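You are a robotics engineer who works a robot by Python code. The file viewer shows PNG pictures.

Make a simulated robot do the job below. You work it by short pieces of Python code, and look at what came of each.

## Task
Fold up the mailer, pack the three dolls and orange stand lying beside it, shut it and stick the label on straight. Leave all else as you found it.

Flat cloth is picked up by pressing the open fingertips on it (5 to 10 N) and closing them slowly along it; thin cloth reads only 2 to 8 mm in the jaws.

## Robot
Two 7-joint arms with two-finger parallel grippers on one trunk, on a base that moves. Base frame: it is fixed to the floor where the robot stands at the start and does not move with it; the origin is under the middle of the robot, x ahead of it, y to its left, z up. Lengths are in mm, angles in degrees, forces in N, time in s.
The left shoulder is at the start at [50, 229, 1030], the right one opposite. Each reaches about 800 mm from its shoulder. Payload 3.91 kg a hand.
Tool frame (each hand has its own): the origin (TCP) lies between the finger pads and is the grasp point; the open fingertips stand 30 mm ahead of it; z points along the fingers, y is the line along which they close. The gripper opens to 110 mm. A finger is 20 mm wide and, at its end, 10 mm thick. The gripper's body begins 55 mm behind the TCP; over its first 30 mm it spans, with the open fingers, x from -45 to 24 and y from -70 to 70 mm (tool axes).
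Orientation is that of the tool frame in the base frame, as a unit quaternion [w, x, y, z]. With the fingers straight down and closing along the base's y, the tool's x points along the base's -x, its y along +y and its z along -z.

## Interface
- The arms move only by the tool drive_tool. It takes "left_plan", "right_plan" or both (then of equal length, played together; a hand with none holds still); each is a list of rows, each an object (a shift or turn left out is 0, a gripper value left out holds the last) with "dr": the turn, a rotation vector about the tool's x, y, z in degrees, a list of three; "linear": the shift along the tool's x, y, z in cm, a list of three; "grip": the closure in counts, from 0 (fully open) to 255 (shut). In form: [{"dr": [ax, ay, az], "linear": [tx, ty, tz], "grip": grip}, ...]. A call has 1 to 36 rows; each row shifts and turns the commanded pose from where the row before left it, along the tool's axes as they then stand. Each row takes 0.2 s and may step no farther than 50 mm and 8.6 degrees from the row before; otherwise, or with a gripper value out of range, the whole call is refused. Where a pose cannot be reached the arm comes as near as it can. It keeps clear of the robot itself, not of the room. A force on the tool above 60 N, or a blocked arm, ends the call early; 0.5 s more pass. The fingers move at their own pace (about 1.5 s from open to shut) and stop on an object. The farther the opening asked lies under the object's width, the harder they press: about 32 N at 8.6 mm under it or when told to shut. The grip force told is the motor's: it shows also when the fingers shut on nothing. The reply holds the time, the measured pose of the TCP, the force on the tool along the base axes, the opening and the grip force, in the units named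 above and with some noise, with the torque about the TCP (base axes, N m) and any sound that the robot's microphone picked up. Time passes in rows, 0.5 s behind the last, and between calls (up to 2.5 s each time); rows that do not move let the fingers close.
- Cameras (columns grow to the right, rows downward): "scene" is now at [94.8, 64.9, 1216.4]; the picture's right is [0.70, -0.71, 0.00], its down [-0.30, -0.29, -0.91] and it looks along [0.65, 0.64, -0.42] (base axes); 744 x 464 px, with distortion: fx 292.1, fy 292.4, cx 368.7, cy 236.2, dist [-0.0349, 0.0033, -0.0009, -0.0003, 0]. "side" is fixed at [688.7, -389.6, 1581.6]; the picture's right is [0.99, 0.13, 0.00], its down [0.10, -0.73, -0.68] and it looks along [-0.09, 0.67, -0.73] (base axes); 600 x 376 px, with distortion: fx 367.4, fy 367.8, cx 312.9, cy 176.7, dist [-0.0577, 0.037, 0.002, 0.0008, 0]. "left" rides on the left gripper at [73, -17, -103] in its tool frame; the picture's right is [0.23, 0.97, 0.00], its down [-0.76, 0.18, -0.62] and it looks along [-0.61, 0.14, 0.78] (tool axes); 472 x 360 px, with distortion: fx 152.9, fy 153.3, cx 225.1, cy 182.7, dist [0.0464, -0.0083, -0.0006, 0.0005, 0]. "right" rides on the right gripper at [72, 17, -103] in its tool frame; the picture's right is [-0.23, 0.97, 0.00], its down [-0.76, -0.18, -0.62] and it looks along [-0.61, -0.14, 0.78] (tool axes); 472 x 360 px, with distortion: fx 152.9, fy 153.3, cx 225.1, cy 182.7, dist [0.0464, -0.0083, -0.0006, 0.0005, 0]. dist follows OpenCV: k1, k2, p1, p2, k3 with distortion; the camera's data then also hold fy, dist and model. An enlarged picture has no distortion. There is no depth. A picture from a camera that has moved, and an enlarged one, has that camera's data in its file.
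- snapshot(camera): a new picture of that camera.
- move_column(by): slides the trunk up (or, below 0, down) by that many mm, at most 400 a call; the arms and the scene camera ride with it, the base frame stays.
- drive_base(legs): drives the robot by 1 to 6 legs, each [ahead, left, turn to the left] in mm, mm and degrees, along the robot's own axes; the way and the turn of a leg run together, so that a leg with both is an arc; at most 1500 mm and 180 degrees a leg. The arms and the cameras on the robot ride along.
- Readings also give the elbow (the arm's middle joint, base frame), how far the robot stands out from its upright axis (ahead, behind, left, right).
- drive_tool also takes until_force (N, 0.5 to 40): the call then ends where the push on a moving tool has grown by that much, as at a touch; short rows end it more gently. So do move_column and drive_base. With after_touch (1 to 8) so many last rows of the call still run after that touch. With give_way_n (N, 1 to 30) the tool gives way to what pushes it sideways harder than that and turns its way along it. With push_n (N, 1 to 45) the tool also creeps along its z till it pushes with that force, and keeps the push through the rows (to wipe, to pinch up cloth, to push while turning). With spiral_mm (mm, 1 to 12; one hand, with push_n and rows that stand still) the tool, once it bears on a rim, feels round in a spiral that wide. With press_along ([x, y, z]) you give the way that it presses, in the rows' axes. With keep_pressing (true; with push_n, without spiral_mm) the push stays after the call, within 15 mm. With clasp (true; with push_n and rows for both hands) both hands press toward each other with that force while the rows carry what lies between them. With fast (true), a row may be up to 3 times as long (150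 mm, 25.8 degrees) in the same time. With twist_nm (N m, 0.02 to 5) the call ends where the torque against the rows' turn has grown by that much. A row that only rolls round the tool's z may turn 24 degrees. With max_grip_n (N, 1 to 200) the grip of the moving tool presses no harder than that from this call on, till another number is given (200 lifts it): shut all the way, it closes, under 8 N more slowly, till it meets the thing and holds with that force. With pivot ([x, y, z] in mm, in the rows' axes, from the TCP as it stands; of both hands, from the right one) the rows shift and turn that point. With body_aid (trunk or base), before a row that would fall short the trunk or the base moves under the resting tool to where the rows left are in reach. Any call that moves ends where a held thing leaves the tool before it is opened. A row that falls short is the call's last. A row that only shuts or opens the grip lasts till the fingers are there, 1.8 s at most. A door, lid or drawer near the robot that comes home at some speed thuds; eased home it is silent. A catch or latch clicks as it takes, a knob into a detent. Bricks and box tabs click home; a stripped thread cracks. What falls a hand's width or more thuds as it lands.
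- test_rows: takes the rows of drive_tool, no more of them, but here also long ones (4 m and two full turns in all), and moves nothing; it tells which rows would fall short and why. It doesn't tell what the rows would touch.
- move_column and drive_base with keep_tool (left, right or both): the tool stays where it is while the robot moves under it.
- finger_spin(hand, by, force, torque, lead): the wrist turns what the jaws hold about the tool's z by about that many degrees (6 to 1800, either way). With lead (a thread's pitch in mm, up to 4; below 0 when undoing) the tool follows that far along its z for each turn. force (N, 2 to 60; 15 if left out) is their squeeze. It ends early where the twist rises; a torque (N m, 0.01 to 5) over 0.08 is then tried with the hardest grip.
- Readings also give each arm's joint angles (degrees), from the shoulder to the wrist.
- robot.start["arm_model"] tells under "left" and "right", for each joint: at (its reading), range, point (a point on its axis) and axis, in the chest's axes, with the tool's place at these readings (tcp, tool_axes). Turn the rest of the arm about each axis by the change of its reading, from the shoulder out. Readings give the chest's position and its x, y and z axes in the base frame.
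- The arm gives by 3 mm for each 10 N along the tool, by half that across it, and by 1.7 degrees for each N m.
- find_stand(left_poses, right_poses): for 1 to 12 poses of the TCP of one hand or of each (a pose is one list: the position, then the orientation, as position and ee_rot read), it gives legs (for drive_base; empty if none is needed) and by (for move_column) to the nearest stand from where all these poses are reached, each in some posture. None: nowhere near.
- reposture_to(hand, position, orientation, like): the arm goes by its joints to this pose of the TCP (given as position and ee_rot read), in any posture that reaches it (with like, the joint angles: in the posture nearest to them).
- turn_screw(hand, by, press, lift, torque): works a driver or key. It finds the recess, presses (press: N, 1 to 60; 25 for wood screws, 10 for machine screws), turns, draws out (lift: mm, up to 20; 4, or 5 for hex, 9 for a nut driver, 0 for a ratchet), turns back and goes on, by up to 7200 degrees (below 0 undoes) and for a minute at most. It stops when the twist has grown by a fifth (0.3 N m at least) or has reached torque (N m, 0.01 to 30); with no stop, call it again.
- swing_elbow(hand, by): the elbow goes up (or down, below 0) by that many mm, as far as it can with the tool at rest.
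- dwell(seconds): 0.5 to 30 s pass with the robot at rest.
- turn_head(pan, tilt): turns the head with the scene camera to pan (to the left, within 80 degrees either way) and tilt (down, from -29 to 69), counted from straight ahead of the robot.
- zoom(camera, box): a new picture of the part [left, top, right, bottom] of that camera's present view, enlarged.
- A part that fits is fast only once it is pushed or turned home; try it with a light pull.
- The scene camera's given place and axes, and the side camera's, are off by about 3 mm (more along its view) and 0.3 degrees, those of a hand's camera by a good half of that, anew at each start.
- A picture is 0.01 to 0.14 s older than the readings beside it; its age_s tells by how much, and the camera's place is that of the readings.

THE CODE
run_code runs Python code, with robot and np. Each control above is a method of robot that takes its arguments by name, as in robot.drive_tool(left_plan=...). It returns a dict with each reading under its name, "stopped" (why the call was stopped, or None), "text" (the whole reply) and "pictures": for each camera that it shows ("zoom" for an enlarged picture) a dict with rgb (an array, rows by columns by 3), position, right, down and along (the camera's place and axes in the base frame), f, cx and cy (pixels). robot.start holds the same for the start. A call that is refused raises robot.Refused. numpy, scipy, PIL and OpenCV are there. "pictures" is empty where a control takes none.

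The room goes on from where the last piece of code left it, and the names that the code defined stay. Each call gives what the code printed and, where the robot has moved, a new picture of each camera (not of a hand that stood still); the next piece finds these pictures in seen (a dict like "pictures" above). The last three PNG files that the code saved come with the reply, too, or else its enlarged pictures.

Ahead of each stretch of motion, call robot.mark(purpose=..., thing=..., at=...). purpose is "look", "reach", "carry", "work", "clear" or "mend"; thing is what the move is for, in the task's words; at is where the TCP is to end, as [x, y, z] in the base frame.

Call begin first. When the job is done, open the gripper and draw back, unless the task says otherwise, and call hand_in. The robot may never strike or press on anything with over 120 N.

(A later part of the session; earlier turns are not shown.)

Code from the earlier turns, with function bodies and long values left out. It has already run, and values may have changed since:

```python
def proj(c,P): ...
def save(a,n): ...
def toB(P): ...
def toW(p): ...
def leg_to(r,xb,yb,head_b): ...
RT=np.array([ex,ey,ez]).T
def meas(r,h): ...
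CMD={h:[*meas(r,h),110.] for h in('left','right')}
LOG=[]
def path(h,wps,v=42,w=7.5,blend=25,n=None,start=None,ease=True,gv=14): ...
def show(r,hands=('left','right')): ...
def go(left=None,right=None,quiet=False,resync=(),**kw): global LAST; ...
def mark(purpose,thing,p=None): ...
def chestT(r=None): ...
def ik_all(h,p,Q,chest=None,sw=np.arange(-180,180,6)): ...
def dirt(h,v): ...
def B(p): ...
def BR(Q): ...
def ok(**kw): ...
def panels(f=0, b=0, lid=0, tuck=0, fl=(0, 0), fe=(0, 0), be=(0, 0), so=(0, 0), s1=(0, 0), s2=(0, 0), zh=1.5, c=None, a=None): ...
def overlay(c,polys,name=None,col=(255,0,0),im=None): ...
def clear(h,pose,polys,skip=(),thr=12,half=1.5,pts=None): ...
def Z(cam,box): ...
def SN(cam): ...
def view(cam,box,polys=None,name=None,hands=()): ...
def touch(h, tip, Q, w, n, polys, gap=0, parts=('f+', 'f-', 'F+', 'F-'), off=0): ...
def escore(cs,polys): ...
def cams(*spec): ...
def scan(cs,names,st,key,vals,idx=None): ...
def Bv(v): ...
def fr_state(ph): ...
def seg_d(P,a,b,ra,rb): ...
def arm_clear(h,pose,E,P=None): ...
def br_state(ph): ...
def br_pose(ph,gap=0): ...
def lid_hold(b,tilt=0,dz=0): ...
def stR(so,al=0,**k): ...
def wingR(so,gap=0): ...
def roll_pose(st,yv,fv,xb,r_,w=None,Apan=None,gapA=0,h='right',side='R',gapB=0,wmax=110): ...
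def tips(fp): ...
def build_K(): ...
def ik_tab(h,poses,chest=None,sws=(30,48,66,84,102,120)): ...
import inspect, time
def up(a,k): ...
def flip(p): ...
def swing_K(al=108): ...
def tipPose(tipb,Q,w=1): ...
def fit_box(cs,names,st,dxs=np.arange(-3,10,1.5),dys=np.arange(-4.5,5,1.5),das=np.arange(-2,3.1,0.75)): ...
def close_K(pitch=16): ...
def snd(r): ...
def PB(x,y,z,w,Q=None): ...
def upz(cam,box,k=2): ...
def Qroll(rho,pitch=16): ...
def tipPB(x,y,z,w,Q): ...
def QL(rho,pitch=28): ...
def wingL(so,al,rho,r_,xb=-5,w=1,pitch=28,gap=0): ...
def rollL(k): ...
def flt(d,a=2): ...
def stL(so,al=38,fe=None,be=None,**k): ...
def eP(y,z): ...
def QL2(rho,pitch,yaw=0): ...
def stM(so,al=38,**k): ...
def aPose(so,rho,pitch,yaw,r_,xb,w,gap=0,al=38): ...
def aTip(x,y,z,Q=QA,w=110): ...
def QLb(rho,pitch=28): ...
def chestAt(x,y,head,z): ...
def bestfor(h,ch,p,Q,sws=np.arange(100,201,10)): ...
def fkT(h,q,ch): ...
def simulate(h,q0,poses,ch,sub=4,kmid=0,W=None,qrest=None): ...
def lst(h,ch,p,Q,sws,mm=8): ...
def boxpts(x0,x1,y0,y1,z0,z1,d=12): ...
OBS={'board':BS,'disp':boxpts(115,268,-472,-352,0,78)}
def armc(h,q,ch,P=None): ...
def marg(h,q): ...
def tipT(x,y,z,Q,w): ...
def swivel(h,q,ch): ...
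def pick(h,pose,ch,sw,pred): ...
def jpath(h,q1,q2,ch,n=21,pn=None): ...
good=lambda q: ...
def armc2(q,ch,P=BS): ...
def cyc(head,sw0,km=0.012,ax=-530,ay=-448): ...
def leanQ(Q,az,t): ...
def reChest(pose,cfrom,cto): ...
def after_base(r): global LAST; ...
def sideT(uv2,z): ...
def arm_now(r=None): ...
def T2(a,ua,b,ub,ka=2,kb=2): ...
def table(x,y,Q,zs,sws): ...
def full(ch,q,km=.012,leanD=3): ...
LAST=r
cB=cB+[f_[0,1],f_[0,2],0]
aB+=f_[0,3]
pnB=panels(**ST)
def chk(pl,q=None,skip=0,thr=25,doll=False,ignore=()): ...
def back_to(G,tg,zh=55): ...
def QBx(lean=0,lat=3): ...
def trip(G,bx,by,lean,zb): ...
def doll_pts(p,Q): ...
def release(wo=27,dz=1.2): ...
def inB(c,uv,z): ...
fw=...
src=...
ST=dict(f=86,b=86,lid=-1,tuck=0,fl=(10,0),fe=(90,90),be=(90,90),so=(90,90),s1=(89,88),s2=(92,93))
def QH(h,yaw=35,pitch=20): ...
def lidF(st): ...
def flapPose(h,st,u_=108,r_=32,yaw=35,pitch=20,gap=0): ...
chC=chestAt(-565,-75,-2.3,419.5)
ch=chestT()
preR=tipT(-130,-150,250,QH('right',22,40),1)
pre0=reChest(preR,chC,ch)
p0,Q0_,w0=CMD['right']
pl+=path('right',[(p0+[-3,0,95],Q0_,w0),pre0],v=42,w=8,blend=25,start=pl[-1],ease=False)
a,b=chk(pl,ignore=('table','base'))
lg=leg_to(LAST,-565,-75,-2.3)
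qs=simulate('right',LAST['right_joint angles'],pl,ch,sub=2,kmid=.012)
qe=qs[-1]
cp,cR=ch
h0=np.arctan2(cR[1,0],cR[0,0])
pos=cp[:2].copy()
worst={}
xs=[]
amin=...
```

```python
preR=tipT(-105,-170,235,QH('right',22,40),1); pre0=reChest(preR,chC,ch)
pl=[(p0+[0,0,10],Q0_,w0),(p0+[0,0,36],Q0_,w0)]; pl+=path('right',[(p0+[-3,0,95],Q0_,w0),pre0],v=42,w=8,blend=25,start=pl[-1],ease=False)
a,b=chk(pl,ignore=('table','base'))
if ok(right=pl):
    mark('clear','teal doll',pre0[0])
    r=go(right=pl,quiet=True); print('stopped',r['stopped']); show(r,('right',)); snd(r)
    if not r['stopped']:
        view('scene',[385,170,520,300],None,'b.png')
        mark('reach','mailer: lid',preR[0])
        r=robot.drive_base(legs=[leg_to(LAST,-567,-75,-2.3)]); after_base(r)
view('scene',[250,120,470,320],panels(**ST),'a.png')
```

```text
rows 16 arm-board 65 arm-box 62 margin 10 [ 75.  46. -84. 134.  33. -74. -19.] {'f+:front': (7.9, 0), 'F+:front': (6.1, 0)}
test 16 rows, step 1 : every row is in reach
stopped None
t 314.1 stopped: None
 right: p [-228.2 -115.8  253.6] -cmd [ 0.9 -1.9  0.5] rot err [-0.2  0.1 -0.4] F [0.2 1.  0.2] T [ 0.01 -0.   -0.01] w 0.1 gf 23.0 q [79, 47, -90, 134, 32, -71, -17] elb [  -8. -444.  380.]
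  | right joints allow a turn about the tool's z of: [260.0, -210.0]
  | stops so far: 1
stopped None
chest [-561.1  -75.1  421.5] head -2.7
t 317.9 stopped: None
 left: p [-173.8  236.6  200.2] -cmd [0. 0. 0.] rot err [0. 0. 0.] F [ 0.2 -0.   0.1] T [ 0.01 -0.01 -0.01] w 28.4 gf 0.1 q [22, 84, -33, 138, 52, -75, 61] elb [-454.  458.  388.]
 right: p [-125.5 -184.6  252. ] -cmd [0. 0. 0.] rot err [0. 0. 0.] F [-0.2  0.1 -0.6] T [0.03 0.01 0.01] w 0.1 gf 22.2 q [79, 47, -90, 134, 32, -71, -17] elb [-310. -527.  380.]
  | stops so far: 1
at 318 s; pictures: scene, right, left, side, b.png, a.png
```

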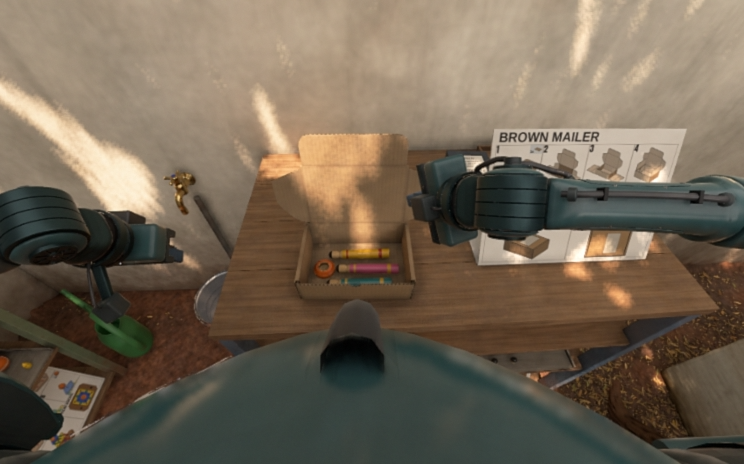

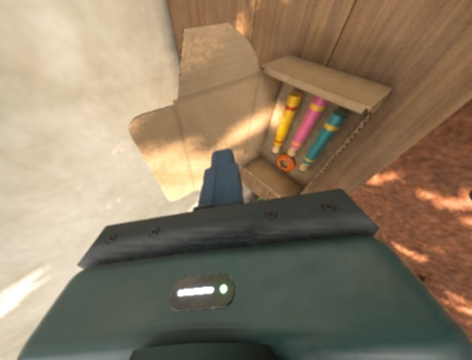

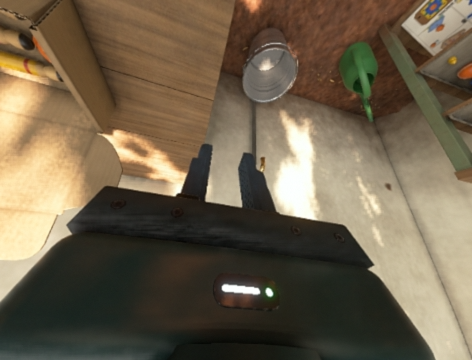

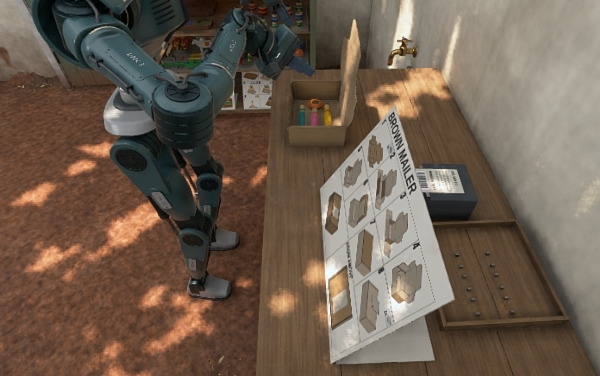

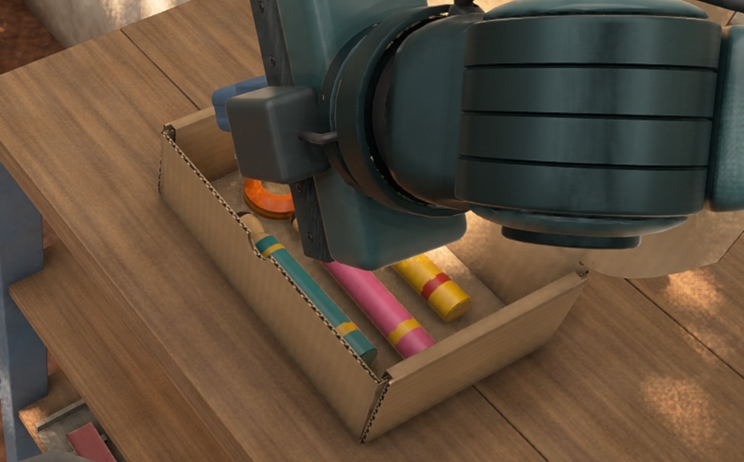

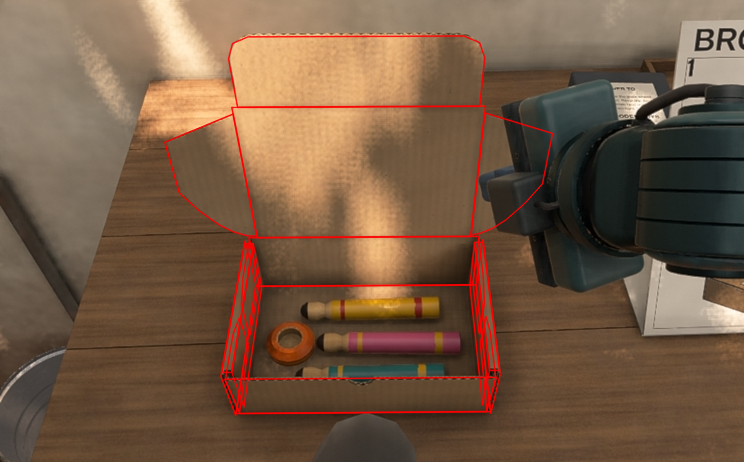

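```python
cs=cams(('scene',[265,125,430,305]),('side',[280,10,375,150]),('right',[115,10,400,215]))
f_=fit_box(cs,['base','soR','soL','front','inL','inR','back'],ST,dxs=np.arange(-3,4,1.),dys=np.arange(-3,4,1.),das=np.arange(-1,1.1,0.5)); print(f_)
cB=cB+[f_[0,1],f_[0,2],0]; aB+=f_[0,3]; print(cB,aB)
scan(cs,['lid','tuck','flR','flL','back'],ST,'b',np.arange(82,91,1.)); scan(cs,['lid','tuck','flR','flL'],ST,'lid',np.arange(-8,8,.5)); scan(cs,['tuck'],ST,'tuck',np.arange(-8,8,1.)); scan(cs,['flL'],ST,'fl',np.arange(0,20,1.),0); scan(cs,['flR'],ST,'fl',np.arange(-8,10,1.),1)
pnB=panels(**ST); view('right',[115,10,400,215],pnB,'a.png'); view('side',[280,10,375,150],pnB,'b.png')
def holdL(x=0,gap=0,yin=113.5):
    Q=QH('left'); corner=B([x,yin,73.5]); tip=corner+Q[:,0]*10-Q[:,1]*(-10.5 if Q[2,1]>0 else 10.5)
    return (tip-30*Q[:,2]+[0,0,gap],Q,1)
H=holdL(); print(tips(H),clear('left',H,pnB,thr=15))
def tuckPose(st,yb=15,r_=39,gap=0,yaw=18,pitch=28):
    Q=QH('right',yaw,pitch); P=panels(**st)['tuck']; o=(P[0]+P[-2])/2; d=(P[3]+P[4])/2-o; d/=np.linalg.norm(d); yv=Bv([0,1,0]); no=-np.cross(d,yv); o=o+yv*yb
    f=Q[:,2]; up=Q[:,1]*np.sign(Q[2,1]); edge=(f@no)>0
    if edge: c=o+d*62.5+f*(62.5-r_); nn=up
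    else: c=o+d*r_; nn=no
    return touch('right',c+up*10.5,Q,1,nn,[P],gap=gap)
TK=[(0,ST['lid']),(2,5),(4,10),(18,10),(32,10),(46,9),(60,8),(76,8),(92,8),(108,8),(122,8)]
TP=[tuckPose(dict(ST,tuck=a,lid=l),r_=np.interp(a,[0,20,60,122],[45,40,39,41])) for a,l in TK]
for (a,l),p in zip(TK,TP): print(a,l,tips(p)[0],clear('right',p,panels(**dict(ST,tuck=a,lid=l)),thr=14))
```

```text
[[322.1   1.    0.    0. ]
 [317.3   1.    0.   -0.5]
 [317.3   1.   -1.    0. ]
 [313.8   1.    0.    0.5]]
[-82.5 -73.5   0. ] -2.3
b None best 85.0 score 165.8 median 126.1
lid None best 0.0 score 123.2 median 84.5
tuck None best -2.0 score 41.4 median 31.3
fl 0 best 10.0 score 24.5 median 19.4
fl 1 best 2.0 score 19.4 median 16.1
[[9, 120, 84], [9, 120, 83]] {'f-:feL': 14.7, 'f-:beL': 12.9, 'f+:soL': 10.3, 'f-:soL': 0.0, 'F-:soL': 9.5, 'f+:spL': 10.2, 'f-:spL': -0.0, 'F-:spL': 9.4, 'f+:inL': 10.2, 'f-:inL': 2.1}
0 0.0 [121, 22, 287] {'f+:tuck': 0.0, 'f-:tuck': 10.9, 'F+:tuck': 4.7}
2 5 [101, 22, 288] {'f+:tuck': 0.0, 'f-:tuck': 10.9, 'F+:tuck': 4.2}
4 10 [81, 22, 286] {'f+:tuck': 0.0, 'f-:tuck': 10.9, 'F+:tuck': 3.7}
18 10 [69, 23, 281] {'f+:tuck': 0.0, 'f-:tuck': 10.9, 'F+:tuck': 0.3, 'F-:tuck': 13.2}
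32 10 [57, 23, 274] {'f+:tuck': 1.2, 'f-:tuck': 12.0, 'F+:tuck': 0.0, 'F-:tuck': 13.9}
46 9 [50, 23, 264] {'f+:tuck': 1.6, 'f-:tuck': 12.4, 'F+:tuck': 0.0}
60 8 [46, 16, 253] {'f+:tuck': 1.7, 'f-:tuck': 12.6, 'F+:tuck': 0.0}
76 8 [40, 16, 241] {'f+:tuck': 0.4, 'f-:tuck': 10.5, 'F+:tuck': 4.4}
92 8 [39, 16, 229] {'f+:tuck': 0.2, 'f-:tuck': 9.2, 'F+:tuck': 10.3}
108 8 [40, 16, 219] {'f+:tuck': 0.4, 'f-:tuck': 6.9}
122 8 [43, 16, 210] {'f+:tuck': 0.5, 'f-:tuck': 5.2}
at 318 s; pictures: a.png, b.png
```

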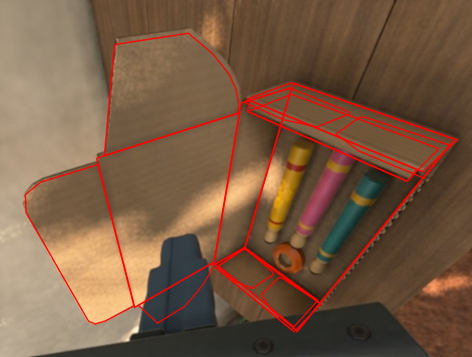

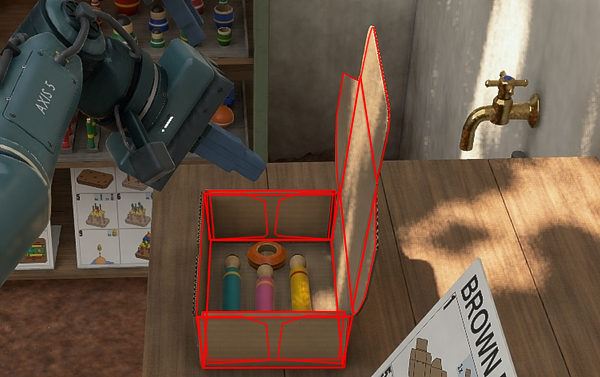

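```python
def chk2(h,pl,st,skip=0,thr=15,ignore=()):
    pn=panels(**st); out={}
    for i,p in enumerate(pl[skip:]):
        for k,v in clear(h,p,pn,thr=thr,pts=OBS).items():
            if k.split(':')[1] not in ignore and v<out.get(k,(99,))[0]: out[k]=(v,i+skip)
    qs=simulate(h,LAST[h+'_joint angles'],pl,chestT(),sub=2,kmid=.012); print(h,len(pl),'margin %.0f'%min(marg(h,k) for k in qs),qs[-1].round(),out)
Hh=holdL(gap=9); H2=(Hh[0]+Bv([-25,22,38]),Hh[1],1)
pl=path('left',[H2,Hh],v=40,w=8,blend=15)
up0=(TP[0][0]+[0,0,10],TP[0][1],1)
pr=path('right',[(TP[0][0]+Bv([-55,0,38]),TP[0][1],1),up0],v=35,w=8,blend=15,n=len(pl)-4)
chk2('left',pl,ST); chk2('right',pr,ST)
if ok(left=pl,right=pr):
    mark('reach','mailer: tuck and left wall',up0[0])
    r=go(left=pl,right=pr); print('stopped',r['stopped'])
view('scene',[220,100,440,305],pnB,'a.png',hands=('left','right')); view('left',[100,30,380,230],pnB,'b.png')
```

```text
left 18 margin 2 [ 24.  57. -63. 113. -24. -18. -12.] {'f-:soL': (9.0, 17), 'f-:spL': (8.9, 17), 'f-:inL': (9.4, 17)}
right 14 margin 10 [ 80.  18. -83. 100.  25. -69. -19.] {'f+:tuck': (7.7, 12), 'F+:tuck': (13.5, 13)}
test 18 rows, step 1 : every row is in reach
t 322.0 stopped: None
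 left: p [-92.   62.8 103.3] -cmd [-0.6  0.   0.7] rot err [-0.4  0.2 -0.1] F [-0.3 -0.5 -1.2] T [ 0.01  0.01 -0.01] w 0.0 gf 25.1 q [24, 57, -62, 113, -26, -18, -10] elb [-409.  397.  260.]
 right: p [ 14.7 -62.5 312.6] -cmd [0.6 1.3 0.7] rot err [0.2 0.2 0.1] F [-0.8  0.   0.2] T [ 0.01 -0.    0.  ] w 0.1 gf 22.1 q [83, 18, -86, 99, 26, -67, -16] elb [-230. -397.  390.]
  | left joints allow a turn about the tool's z of: [220.0, -310.0]
  | right joints allow a turn about the tool's z of: [220.0, -220.0]
  | stops so far: 1
stopped None
at 322 s; pictures: scene, right, left, side, a.png, b.png
```

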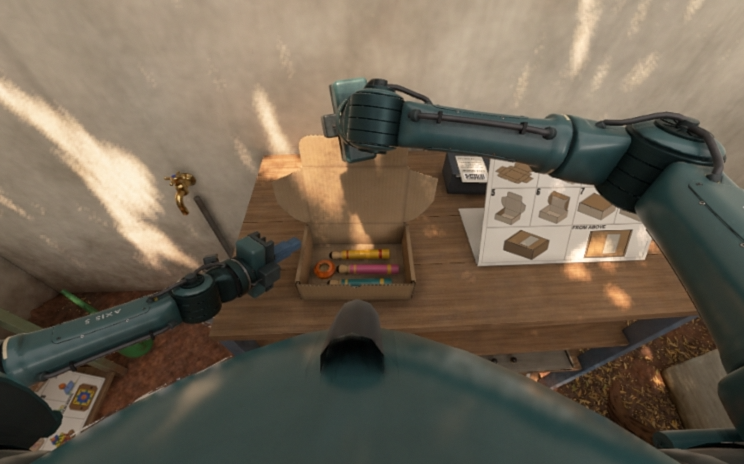

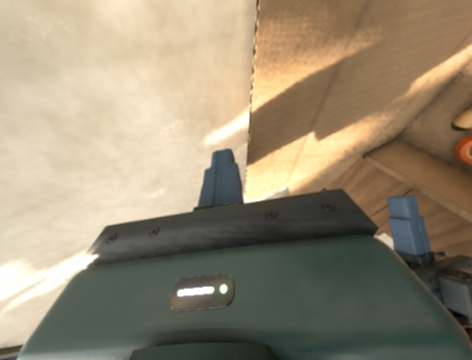

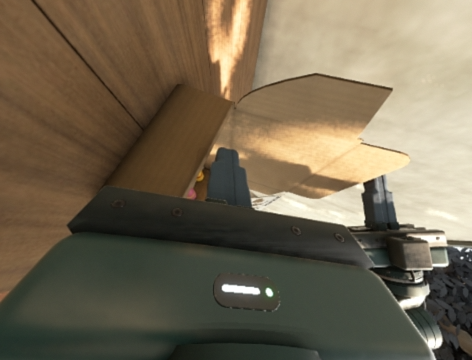

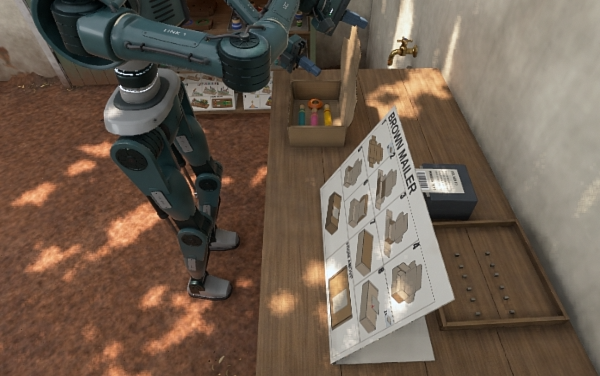

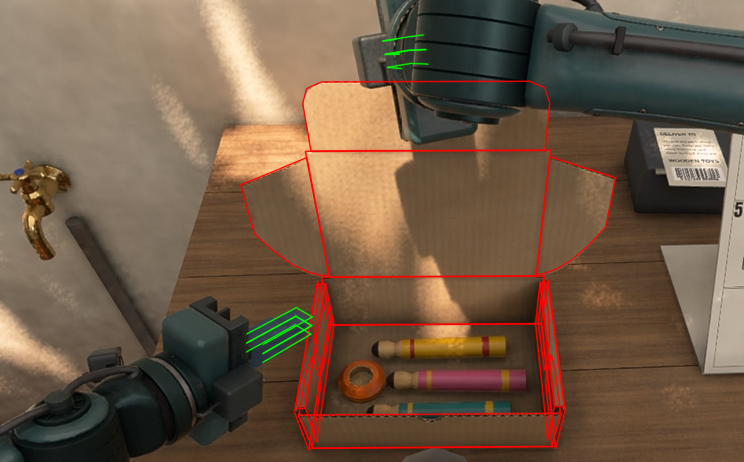

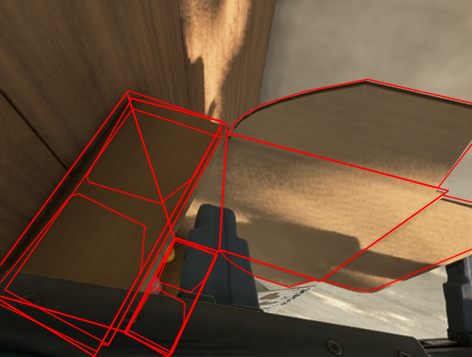

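```python
mark('work','mailer: hold it down',H[0])
p0,Q0_,_=CMD['left']; p0=p0.copy()
r=go(left=[(p0+[0,0,-4],Q0_,None),(p0+[0,0,-8],Q0_,None)],quiet=True)
p0=CMD['left'][0].copy()
r=go(left=[(p0,Q0_,None)]*5,push_n=15,press_along=dirt('left',(0,0,-1)),keep_pressing=True); print('stopped',r['stopped'],tips((meas(r,'left')[0],Q0_,1)))
if r['left_force'][2]>8:
    pr=[TP[0]]+path('right',TP[1:5],v=11,blend=4,start=TP[0]); print(len(pr))
    mark('work','mailer: tuck',pr[-1][0])
    r=go(right=pr); print('stopped',r['stopped']); snd(r)
st=dict(ST,tuck=32,lid=10); view('side',[280,0,375,150],panels(**st),'a.png'); view('left',[150,30,450,260],panels(**st),'b.png')
```

```text
t 323.9 stopped: None
 left: p [-92.5  64.1  89. ] -cmd [-1.1  1.3 -5.6] rot err [-1.3  0.1  0. ] F [-2.9  3.4 14.8] T [-0.25 -0.17  0.03] w 0.0 gf 24.4 q [19, 55, -59, 110, -31, -15, -9] elb [-419.  394.  245.]
 right: p [ 13.8 -62.8 313.2] -cmd [-0.2  1.   1.3] rot err [0.3 0.2 0.1] F [-0.5  0.5 -0.2] T [ 0.03 -0.02 -0.01] w 0.1 gf 22.0 q [83, 18, -86, 99, 26, -67, -16] elb [-230. -397.  390.]
  | left_mean force: [-1.96, 2.14, 9.42]
  | right_mean force: [-0.09, 0.05, 0.09]
  | left joints allow a turn about the tool's z of: [220.0, -310.0]
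  | stops so far: 1
stopped None [[8, 121, 79], [7, 121, 78]]
9
t 326.1 stopped: None
 left: p [-92.6  64.   89. ] -cmd [-0.1 -0.1  0. ] rot err [-1.2  0.3  0.3] F [ 0.1  3.6 14.7] T [-0.3  -0.19  0.05] w 0.0 gf 24.9 q [19, 55, -58, 110, -31, -15, -9] elb [-419.  392.  245.]
 right: p [-51.6 -61.3 296.8] -cmd [-1.7 -1.7  8.7] rot err [1.4 0.3 0.4] F [-2.3 -3.  14.5] T [ 0.16 -0.19 -0.02] w 0.1 gf 21.3 q [81, 20, -88, 112, 19, -77, -8] elb [-234. -406.  376.]
  | right joints allow a turn about the tool's z of: [190.0, -230.0]
  | stops so far: 1
stopped None
at 326 s; pictures: scene, right, left, side, a.png, b.png
```

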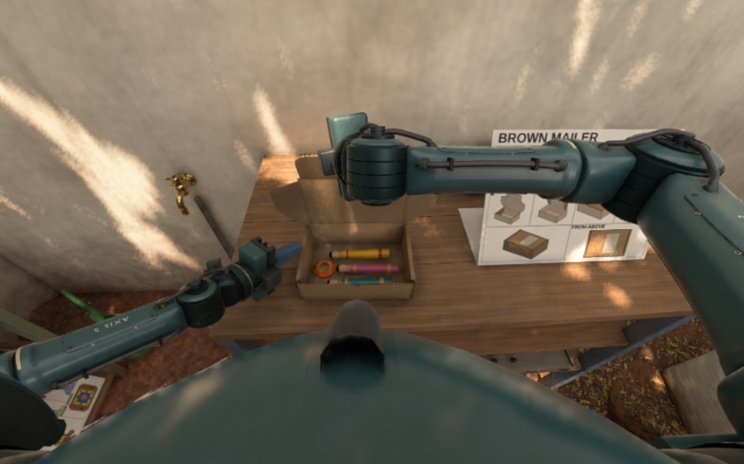

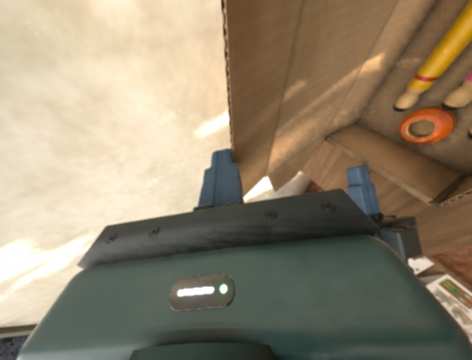

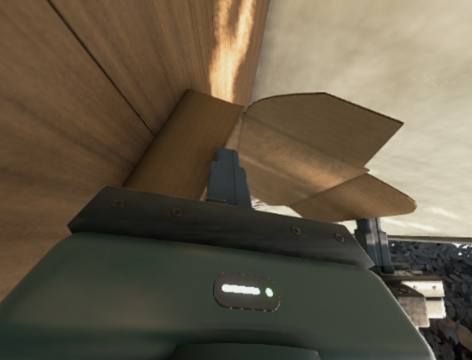

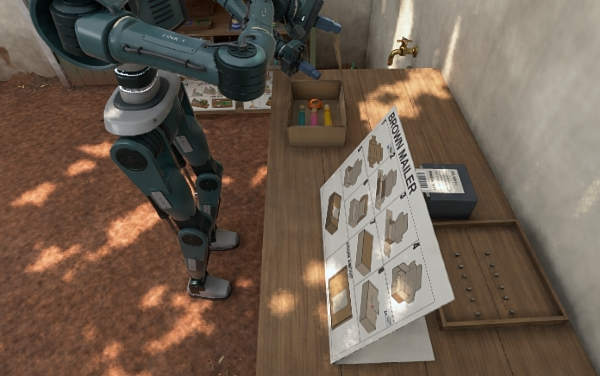

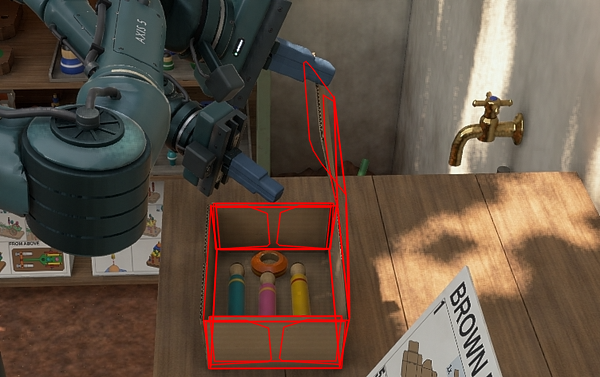

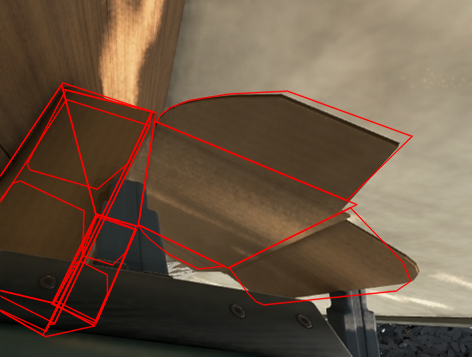

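```python
import inspect
from PIL import Image
P_={}
for c in ['scene','side','right','left']:
    r_=robot.snapshot(camera=c)
    P_[c]=r_['pictures'][c]
for c in ['scene','side','right']:
    im=Image.fromarray(P_[c]['rgb']); im=im.resize((im.width*2,im.height*2),Image.LANCZOS); im.save(f'cur_{c}.png')
print(r_['text'])
```

```text
taken
at 326 s; pictures: cur_scene.png, cur_side.png, cur_right.png
```

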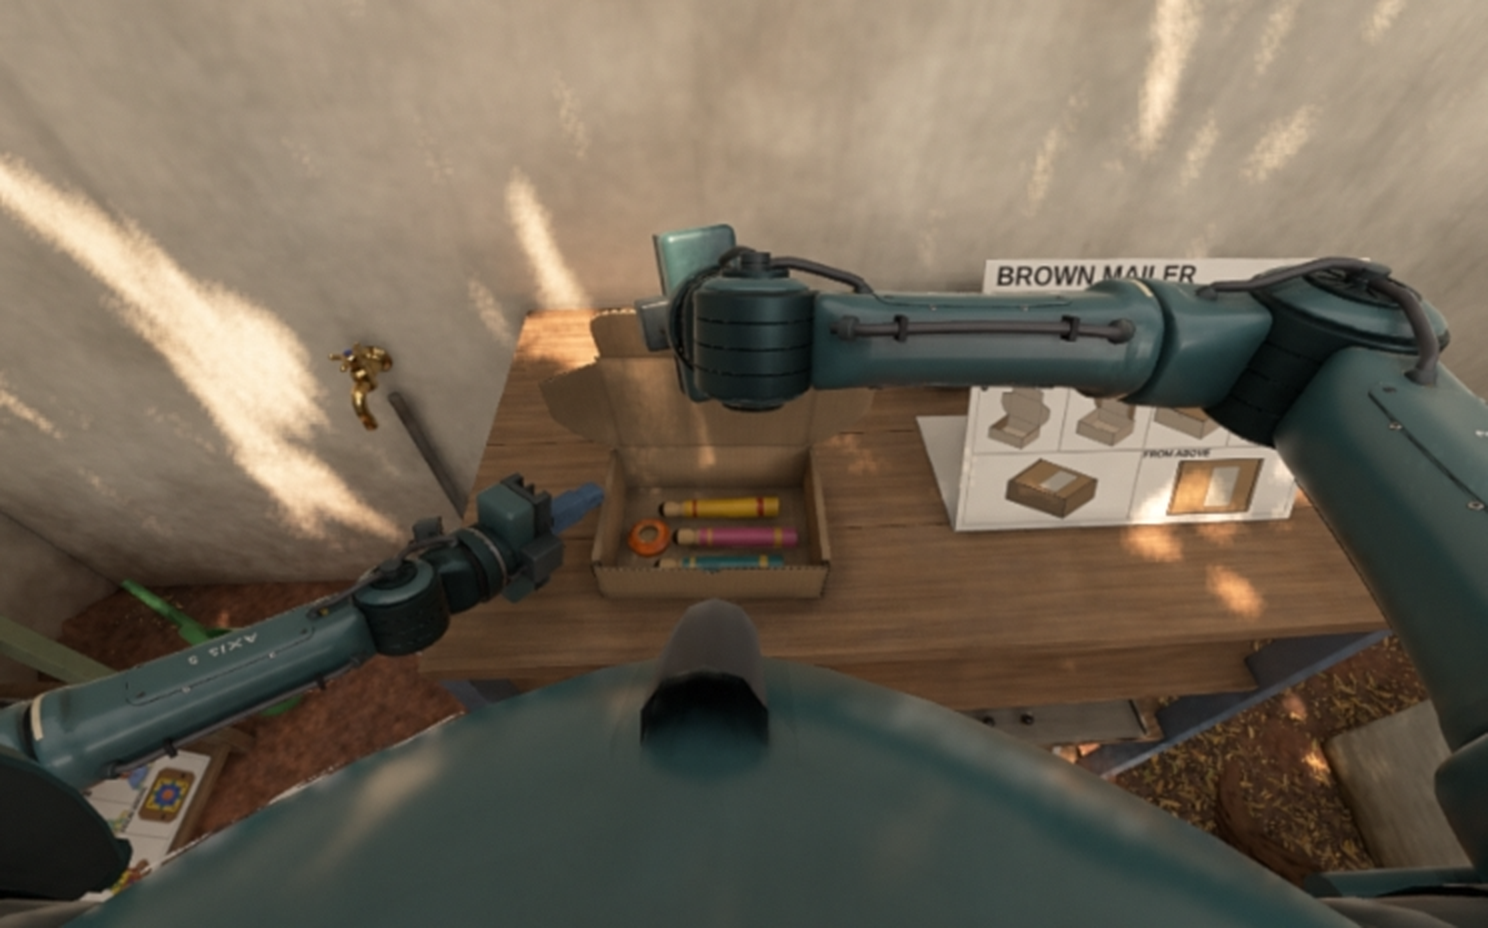

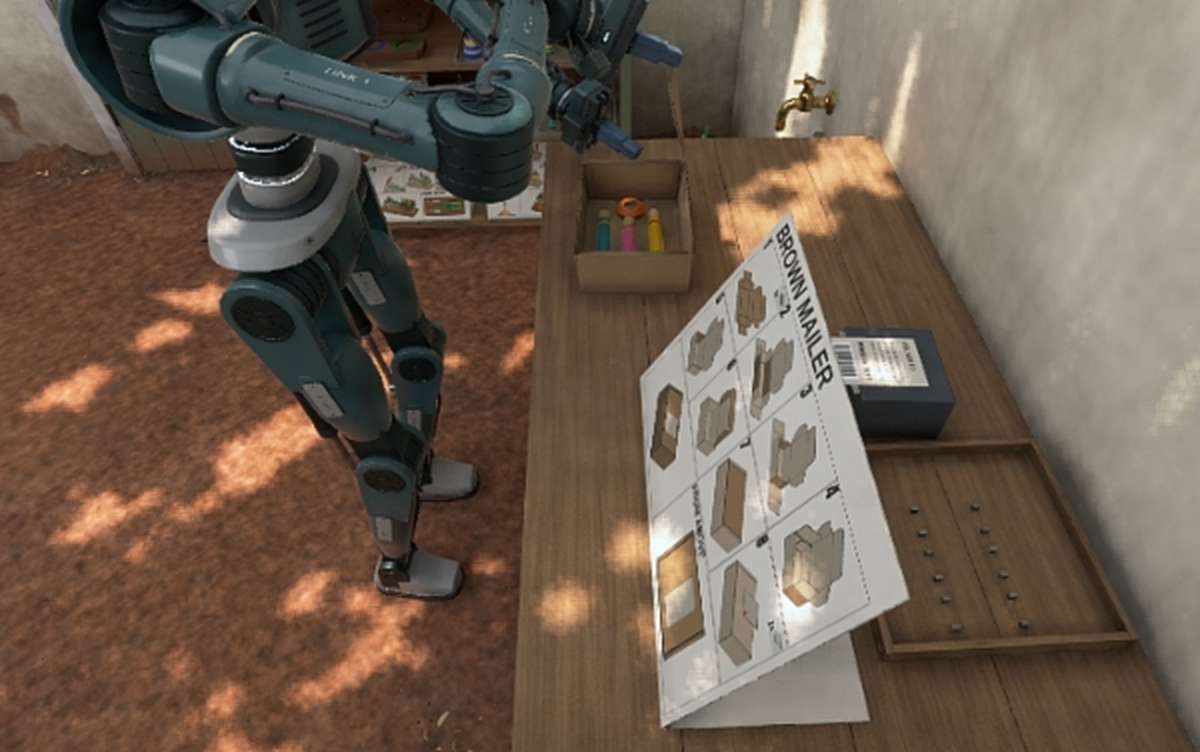

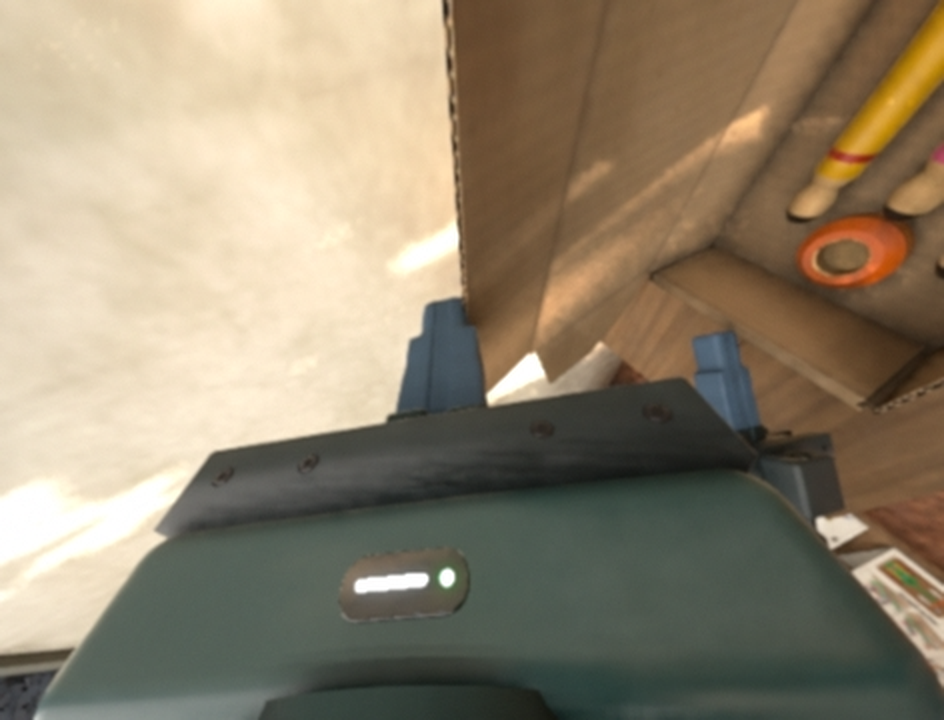

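```python
show(LAST)
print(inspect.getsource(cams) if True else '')
st=dict(ST); st.update(lid=14,tuck=2)
cs_=view('side',[290,5,400,150],list(panels(**st).values()),'s1.png',hands=('right',))
c2=Z('side',[300,10,380,90]); save(Image.fromarray(c2['rgb']) if False else overlay(c2,[]),'s2.png')
c3=view('right',[190,0,400,220],list(panels(**st).values()),'r1.png')
```

```text
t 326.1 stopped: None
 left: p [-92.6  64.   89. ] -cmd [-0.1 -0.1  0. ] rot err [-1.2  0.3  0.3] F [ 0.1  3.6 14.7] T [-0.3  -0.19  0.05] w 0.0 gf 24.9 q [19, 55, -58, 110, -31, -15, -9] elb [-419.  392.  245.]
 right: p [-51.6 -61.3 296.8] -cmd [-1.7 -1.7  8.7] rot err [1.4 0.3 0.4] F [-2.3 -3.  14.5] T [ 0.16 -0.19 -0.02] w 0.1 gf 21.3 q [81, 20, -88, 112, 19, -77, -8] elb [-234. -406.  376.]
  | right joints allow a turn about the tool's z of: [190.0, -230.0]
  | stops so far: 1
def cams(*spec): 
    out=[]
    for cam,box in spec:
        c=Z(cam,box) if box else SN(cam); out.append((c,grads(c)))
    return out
at 326 s; pictures: s1.png, s2.png, r1.png
```

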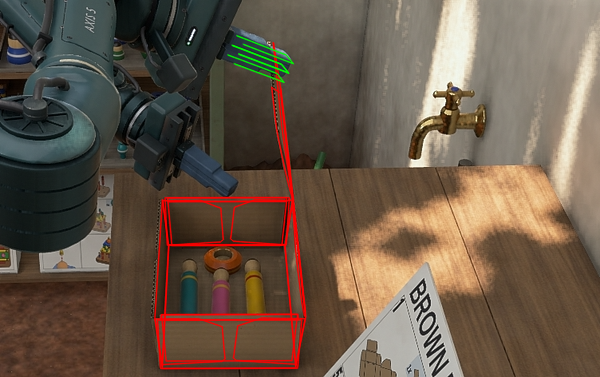

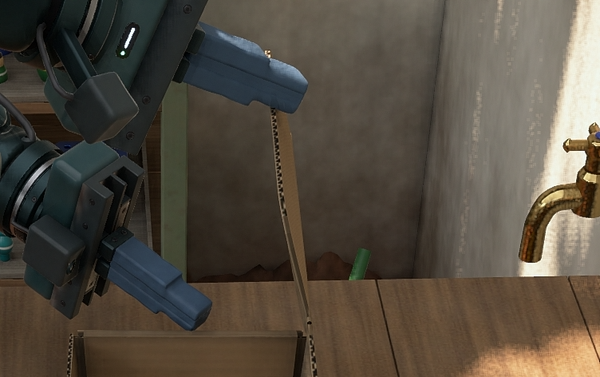

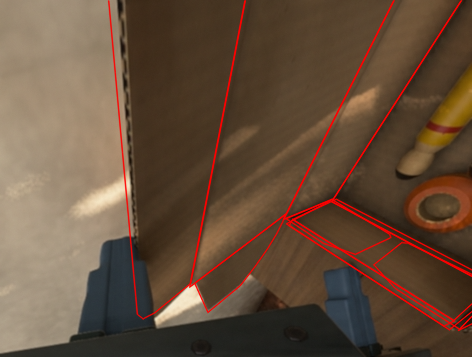

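```python
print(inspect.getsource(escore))
cs=cams(('side',[300,10,380,90]),('side',[300,60,380,140]),('right',[190,0,400,220]),('scene',[260,130,460,260]),('left',None))
st=dict(ST); st.update(lid=14,tuck=2)
for it in range(2):
    scan(cs,['back'] if 'back' in panels() else [list(panels())[2]],st,'b',np.arange(80,96,0.5))
    scan(cs,['lid','flL','flR'],st,'lid',np.arange(4,22,0.5))
    scan(cs,['tuck'],st,'tuck',np.arange(-20,20,1))
print(list(panels()))
pn=panels(**st)
print('lid',inB(pn['lid']).round(1) if True else 0)
print('tuck',inB(pn['tuck']).round(1))
save(overlay(cs[0][0],[pn['tuck'],pn['lid']]),'s1.png')
save(overlay(cs[2][0],list(pn.values())),'r1.png')
save(overlay(cs[4][0],list(pn.values())),'l1.png')
```

```text
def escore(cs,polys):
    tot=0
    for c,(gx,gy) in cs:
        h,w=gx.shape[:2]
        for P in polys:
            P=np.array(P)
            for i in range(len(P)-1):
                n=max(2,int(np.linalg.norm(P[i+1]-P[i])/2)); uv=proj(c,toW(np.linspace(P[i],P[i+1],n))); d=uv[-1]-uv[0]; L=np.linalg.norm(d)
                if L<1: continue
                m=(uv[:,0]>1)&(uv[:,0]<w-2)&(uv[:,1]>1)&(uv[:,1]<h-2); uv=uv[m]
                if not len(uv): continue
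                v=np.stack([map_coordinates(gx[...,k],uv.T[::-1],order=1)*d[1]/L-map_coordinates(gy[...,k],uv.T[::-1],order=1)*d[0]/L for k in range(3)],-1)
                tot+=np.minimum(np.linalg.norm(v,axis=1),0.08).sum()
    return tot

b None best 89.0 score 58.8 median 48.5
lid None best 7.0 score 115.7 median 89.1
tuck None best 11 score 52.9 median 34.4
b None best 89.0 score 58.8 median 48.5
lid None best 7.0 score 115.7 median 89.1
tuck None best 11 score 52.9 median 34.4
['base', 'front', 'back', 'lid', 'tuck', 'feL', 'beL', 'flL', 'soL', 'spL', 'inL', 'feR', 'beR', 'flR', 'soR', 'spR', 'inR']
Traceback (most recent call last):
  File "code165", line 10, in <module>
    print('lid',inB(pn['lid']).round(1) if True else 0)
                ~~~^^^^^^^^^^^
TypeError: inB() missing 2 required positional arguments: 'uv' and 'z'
at 326 s; pictures: 666_zoom.png, 667_zoom.png, 668_zoom.png
```

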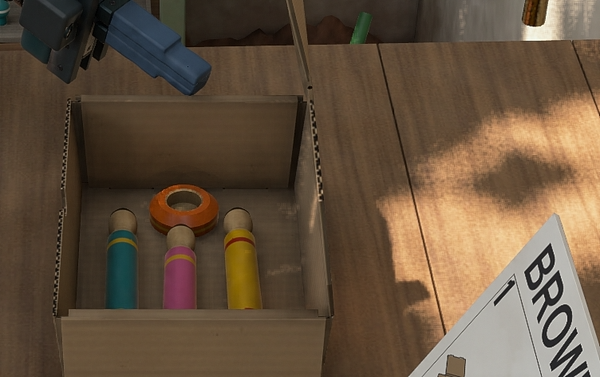

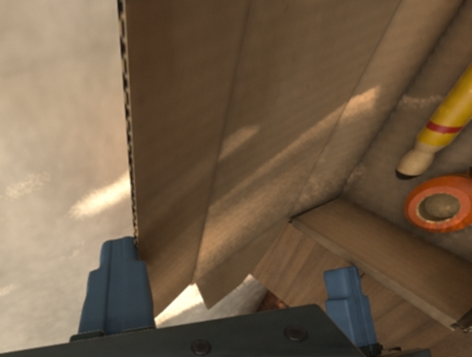

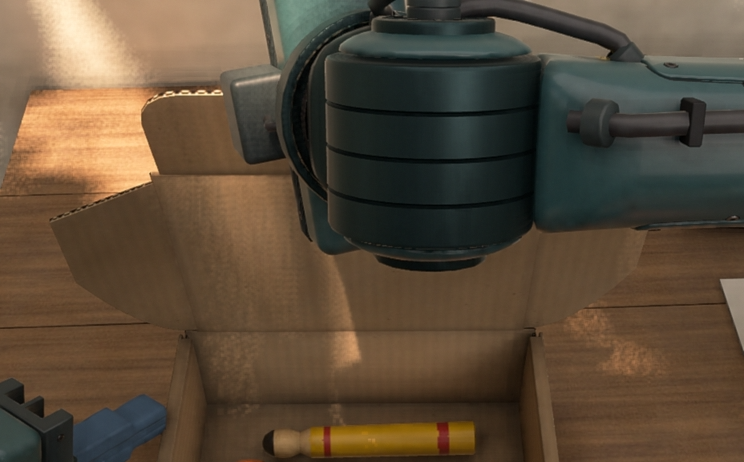

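```python
def toBox(P): return (np.array(P)-cB)@BR(np.eye(3))
best=[]
for b_ in np.arange(84,92,1.):
    for l_ in np.arange(4,17,1.):
        s=dict(st,b=b_,lid=l_); pn=panels(**s); e0=escore(cs,[pn['back'],pn['lid'],pn['flL'],pn['flR']])
        best.append((e0,b_,l_))
best.sort(reverse=True); print(np.round(best[:5],1))
st['b'],st['lid']=best[0][1:]
scan(cs,['tuck'],st,'tuck',np.arange(-20,30,1))
scan(cs,['flL'],st,'fl',np.arange(-20,30,1),0); scan(cs,['flR'],st,'fl',np.arange(-20,30,1),1)
pn=panels(**st)
print(st)
print('lid',toBox(pn['lid']).round(1)); print('tuck',toBox(pn['tuck']).round(1))
save(overlay(cs[0][0],[pn['tuck'],pn['lid']]),'s1.png')
save(overlay(cs[2][0],list(pn.values())),'r1.png')
save(overlay(cs[3][0],list(pn.values())),'l1.png')
```

```text
[[188.1  86.   12. ]
 [182.   85.   13. ]
 [178.9  87.   10. ]
 [178.2  84.   15. ]
 [177.5  86.   11. ]]
tuck None best 7 score 55.4 median 37.0
fl 0 best 9 score 35.8 median 22.9
fl 1 best 2 score 27.7 median 21.5
{'f': 86, 'b': np.float64(86.0), 'lid': np.float64(12.0), 'tuck': 7.0, 'fl': (9.0, 2.0), 'fe': (90, 90), 'be': (90, 90), 'so': (90, 90), 's1': (89, 88), 's2': (92, 93)}
lid [[  80.8 -107.2   73.5]
 [  60.1 -107.2  221.1]
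 [  60.1  107.2  221.1]
 [  80.8  107.2   73.5]
 [  80.8 -107.2   73.5]]
tuck [[  60.1 -102.3  221.1]
 [  48.7 -102.3  263.6]
 [  45.3  -97.   276.1]
 [  43.9  -84.   281.4]
 [  43.9   84.   281.4]
 [  45.3   97.   276.1]
 [  48.7  102.3  263.6]
 [  60.1  102.3  221.1]
 [  60.1 -102.3  221.1]]
at 326 s; pictures: s1.png, r1.png, l1.png
```

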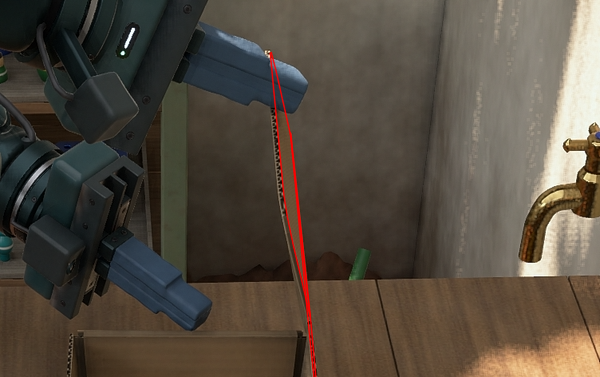

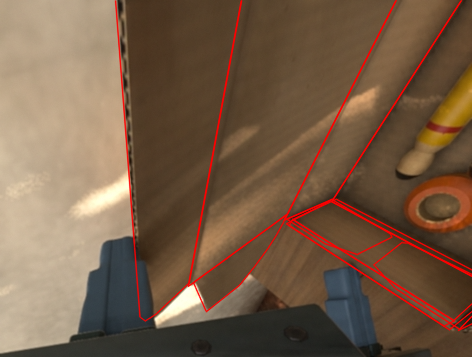

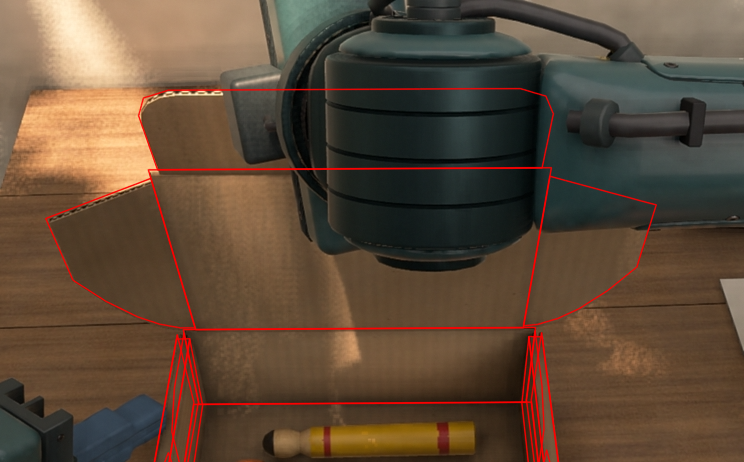

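```python
r=robot.dwell(seconds=0.5); LAST=r; show(r)
for k,p in enumerate(TP): print(k,TK[k],toBox(p[0]+30*p[1][:,2]).round(1))
pm=meas(r,'right'); print('tip now',toBox(pm[0]+30*pm[1][:,2]).round(1))
for rr in LOG[-6:]:
    print(rr['time_s'],rr['stopped'],(RT.T@np.array(rr['right_force'])).round(1),toBox(meas(rr,'right')[0]+30*meas(rr,'right')[1][:,2]).round(1))
```

```text
t 326.6 stopped: None
 left: p [-92.6  64.1  88.9] -cmd [-0.1  0.  -0.1] rot err [-1.2  0.4  0.1] F [-1.2  2.7 14.2] T [-0.28 -0.19  0.02] w 0.0 gf 24.8 q [19, 55, -58, 110, -31, -15, -9] elb [-419.  392.  245.]
 right: p [-51.6 -61.3 296.7] -cmd [-1.7 -1.7  8.6] rot err [1.4 0.3 0.4] F [-2.9 -3.8 15.5] T [ 0.14 -0.17 -0.05] w 0.1 gf 22.7 q [81, 20, -88, 112, 19, -77, -8] elb [-234. -406.  376.]
  | left_mean force: [-1.43, 3.07, 14.23]
  | right_mean force: [-1.06, -3.39, 14.98]
  | stops so far: 1
0 (0, 0.0) [121.3  21.7 287.8]
1 (2, 5) [101.1  21.9 288.4]
2 (4, 10) [ 80.9  22.  286.8]
3 (18, 10) [ 69.2  23.  281. ]
4 (32, 10) [ 57.2  23.4 274.1]
5 (46, 9) [ 50.   23.5 264.7]
6 (60, 8) [ 46.2  16.5 253.1]
7 (76, 8) [ 40.6  16.5 241. ]
8 (92, 8) [ 39.   16.5 229.6]
9 (108, 8) [ 40.3  16.5 219. ]
10 (122, 8) [ 43.6  16.5 210.6]
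tip now [ 56.   21.5 283.3]
314.1 None [0.2 1.  0.2] [-141.2  -25.4  234.2]
317.9 None [-0.2  0.1 -0.6] [ -17.2 -104.2  232.7]
322.0 None [-0.8  0.   0.2] [121.9  23.  298.6]
322.7 None [0.7 0.5 0.4] [121.9  23.  298.6]
323.9 None [-0.5  0.5 -0.2] [121.1  22.6 299.2]
326.1 None [-2.3 -3.  14.5] [ 56.   21.5 283.4]
at 327 s; pictures: scene, side
```

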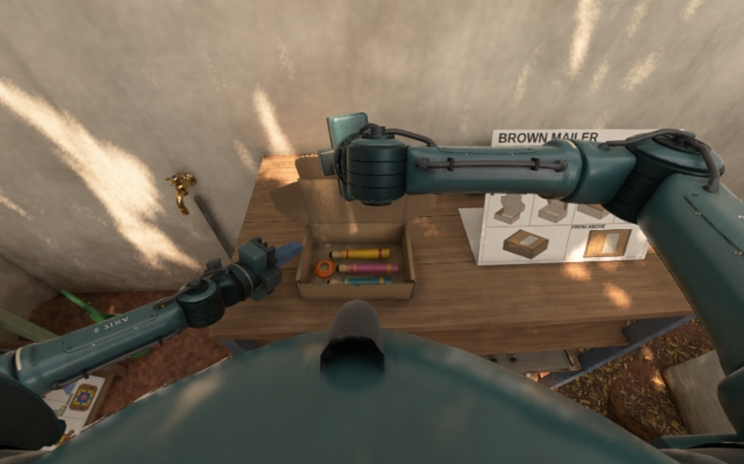

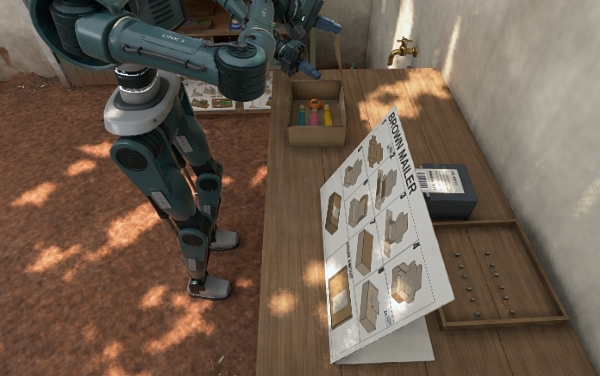

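```python
cL=SN('left'); print(toBox(toB(cL['position'])).round(1))
pn=panels(**st)
uv=proj(cL,toW(pn['tuck'])); print(uv.round())
c=view('left',None,[pn['tuck'],pn['lid'],pn['flL']],'l1.png')
c2=Z('side',[325,15,365,85]); im=Image.fromarray(c2['rgb']); im=im.resize((im.width*2,im.height*2),Image.LANCZOS); im.save('s2.png'); print(c2['rgb'].shape)
print(toBox(toB(c2['position'])).round(1))
```

```text
[-57.3 254.7 106.3]
[[289. 206.]
 [306. 218.]
 [313. 222.]
 [318. 223.]
 [412. 211.]
 [421. 206.]
 [413. 197.]
 [368. 172.]
 [289. 206.]]
(377, 600, 3)
[ -16.4 -905.5  719.8]
at 327 s; pictures: l1.png, s2.png
```

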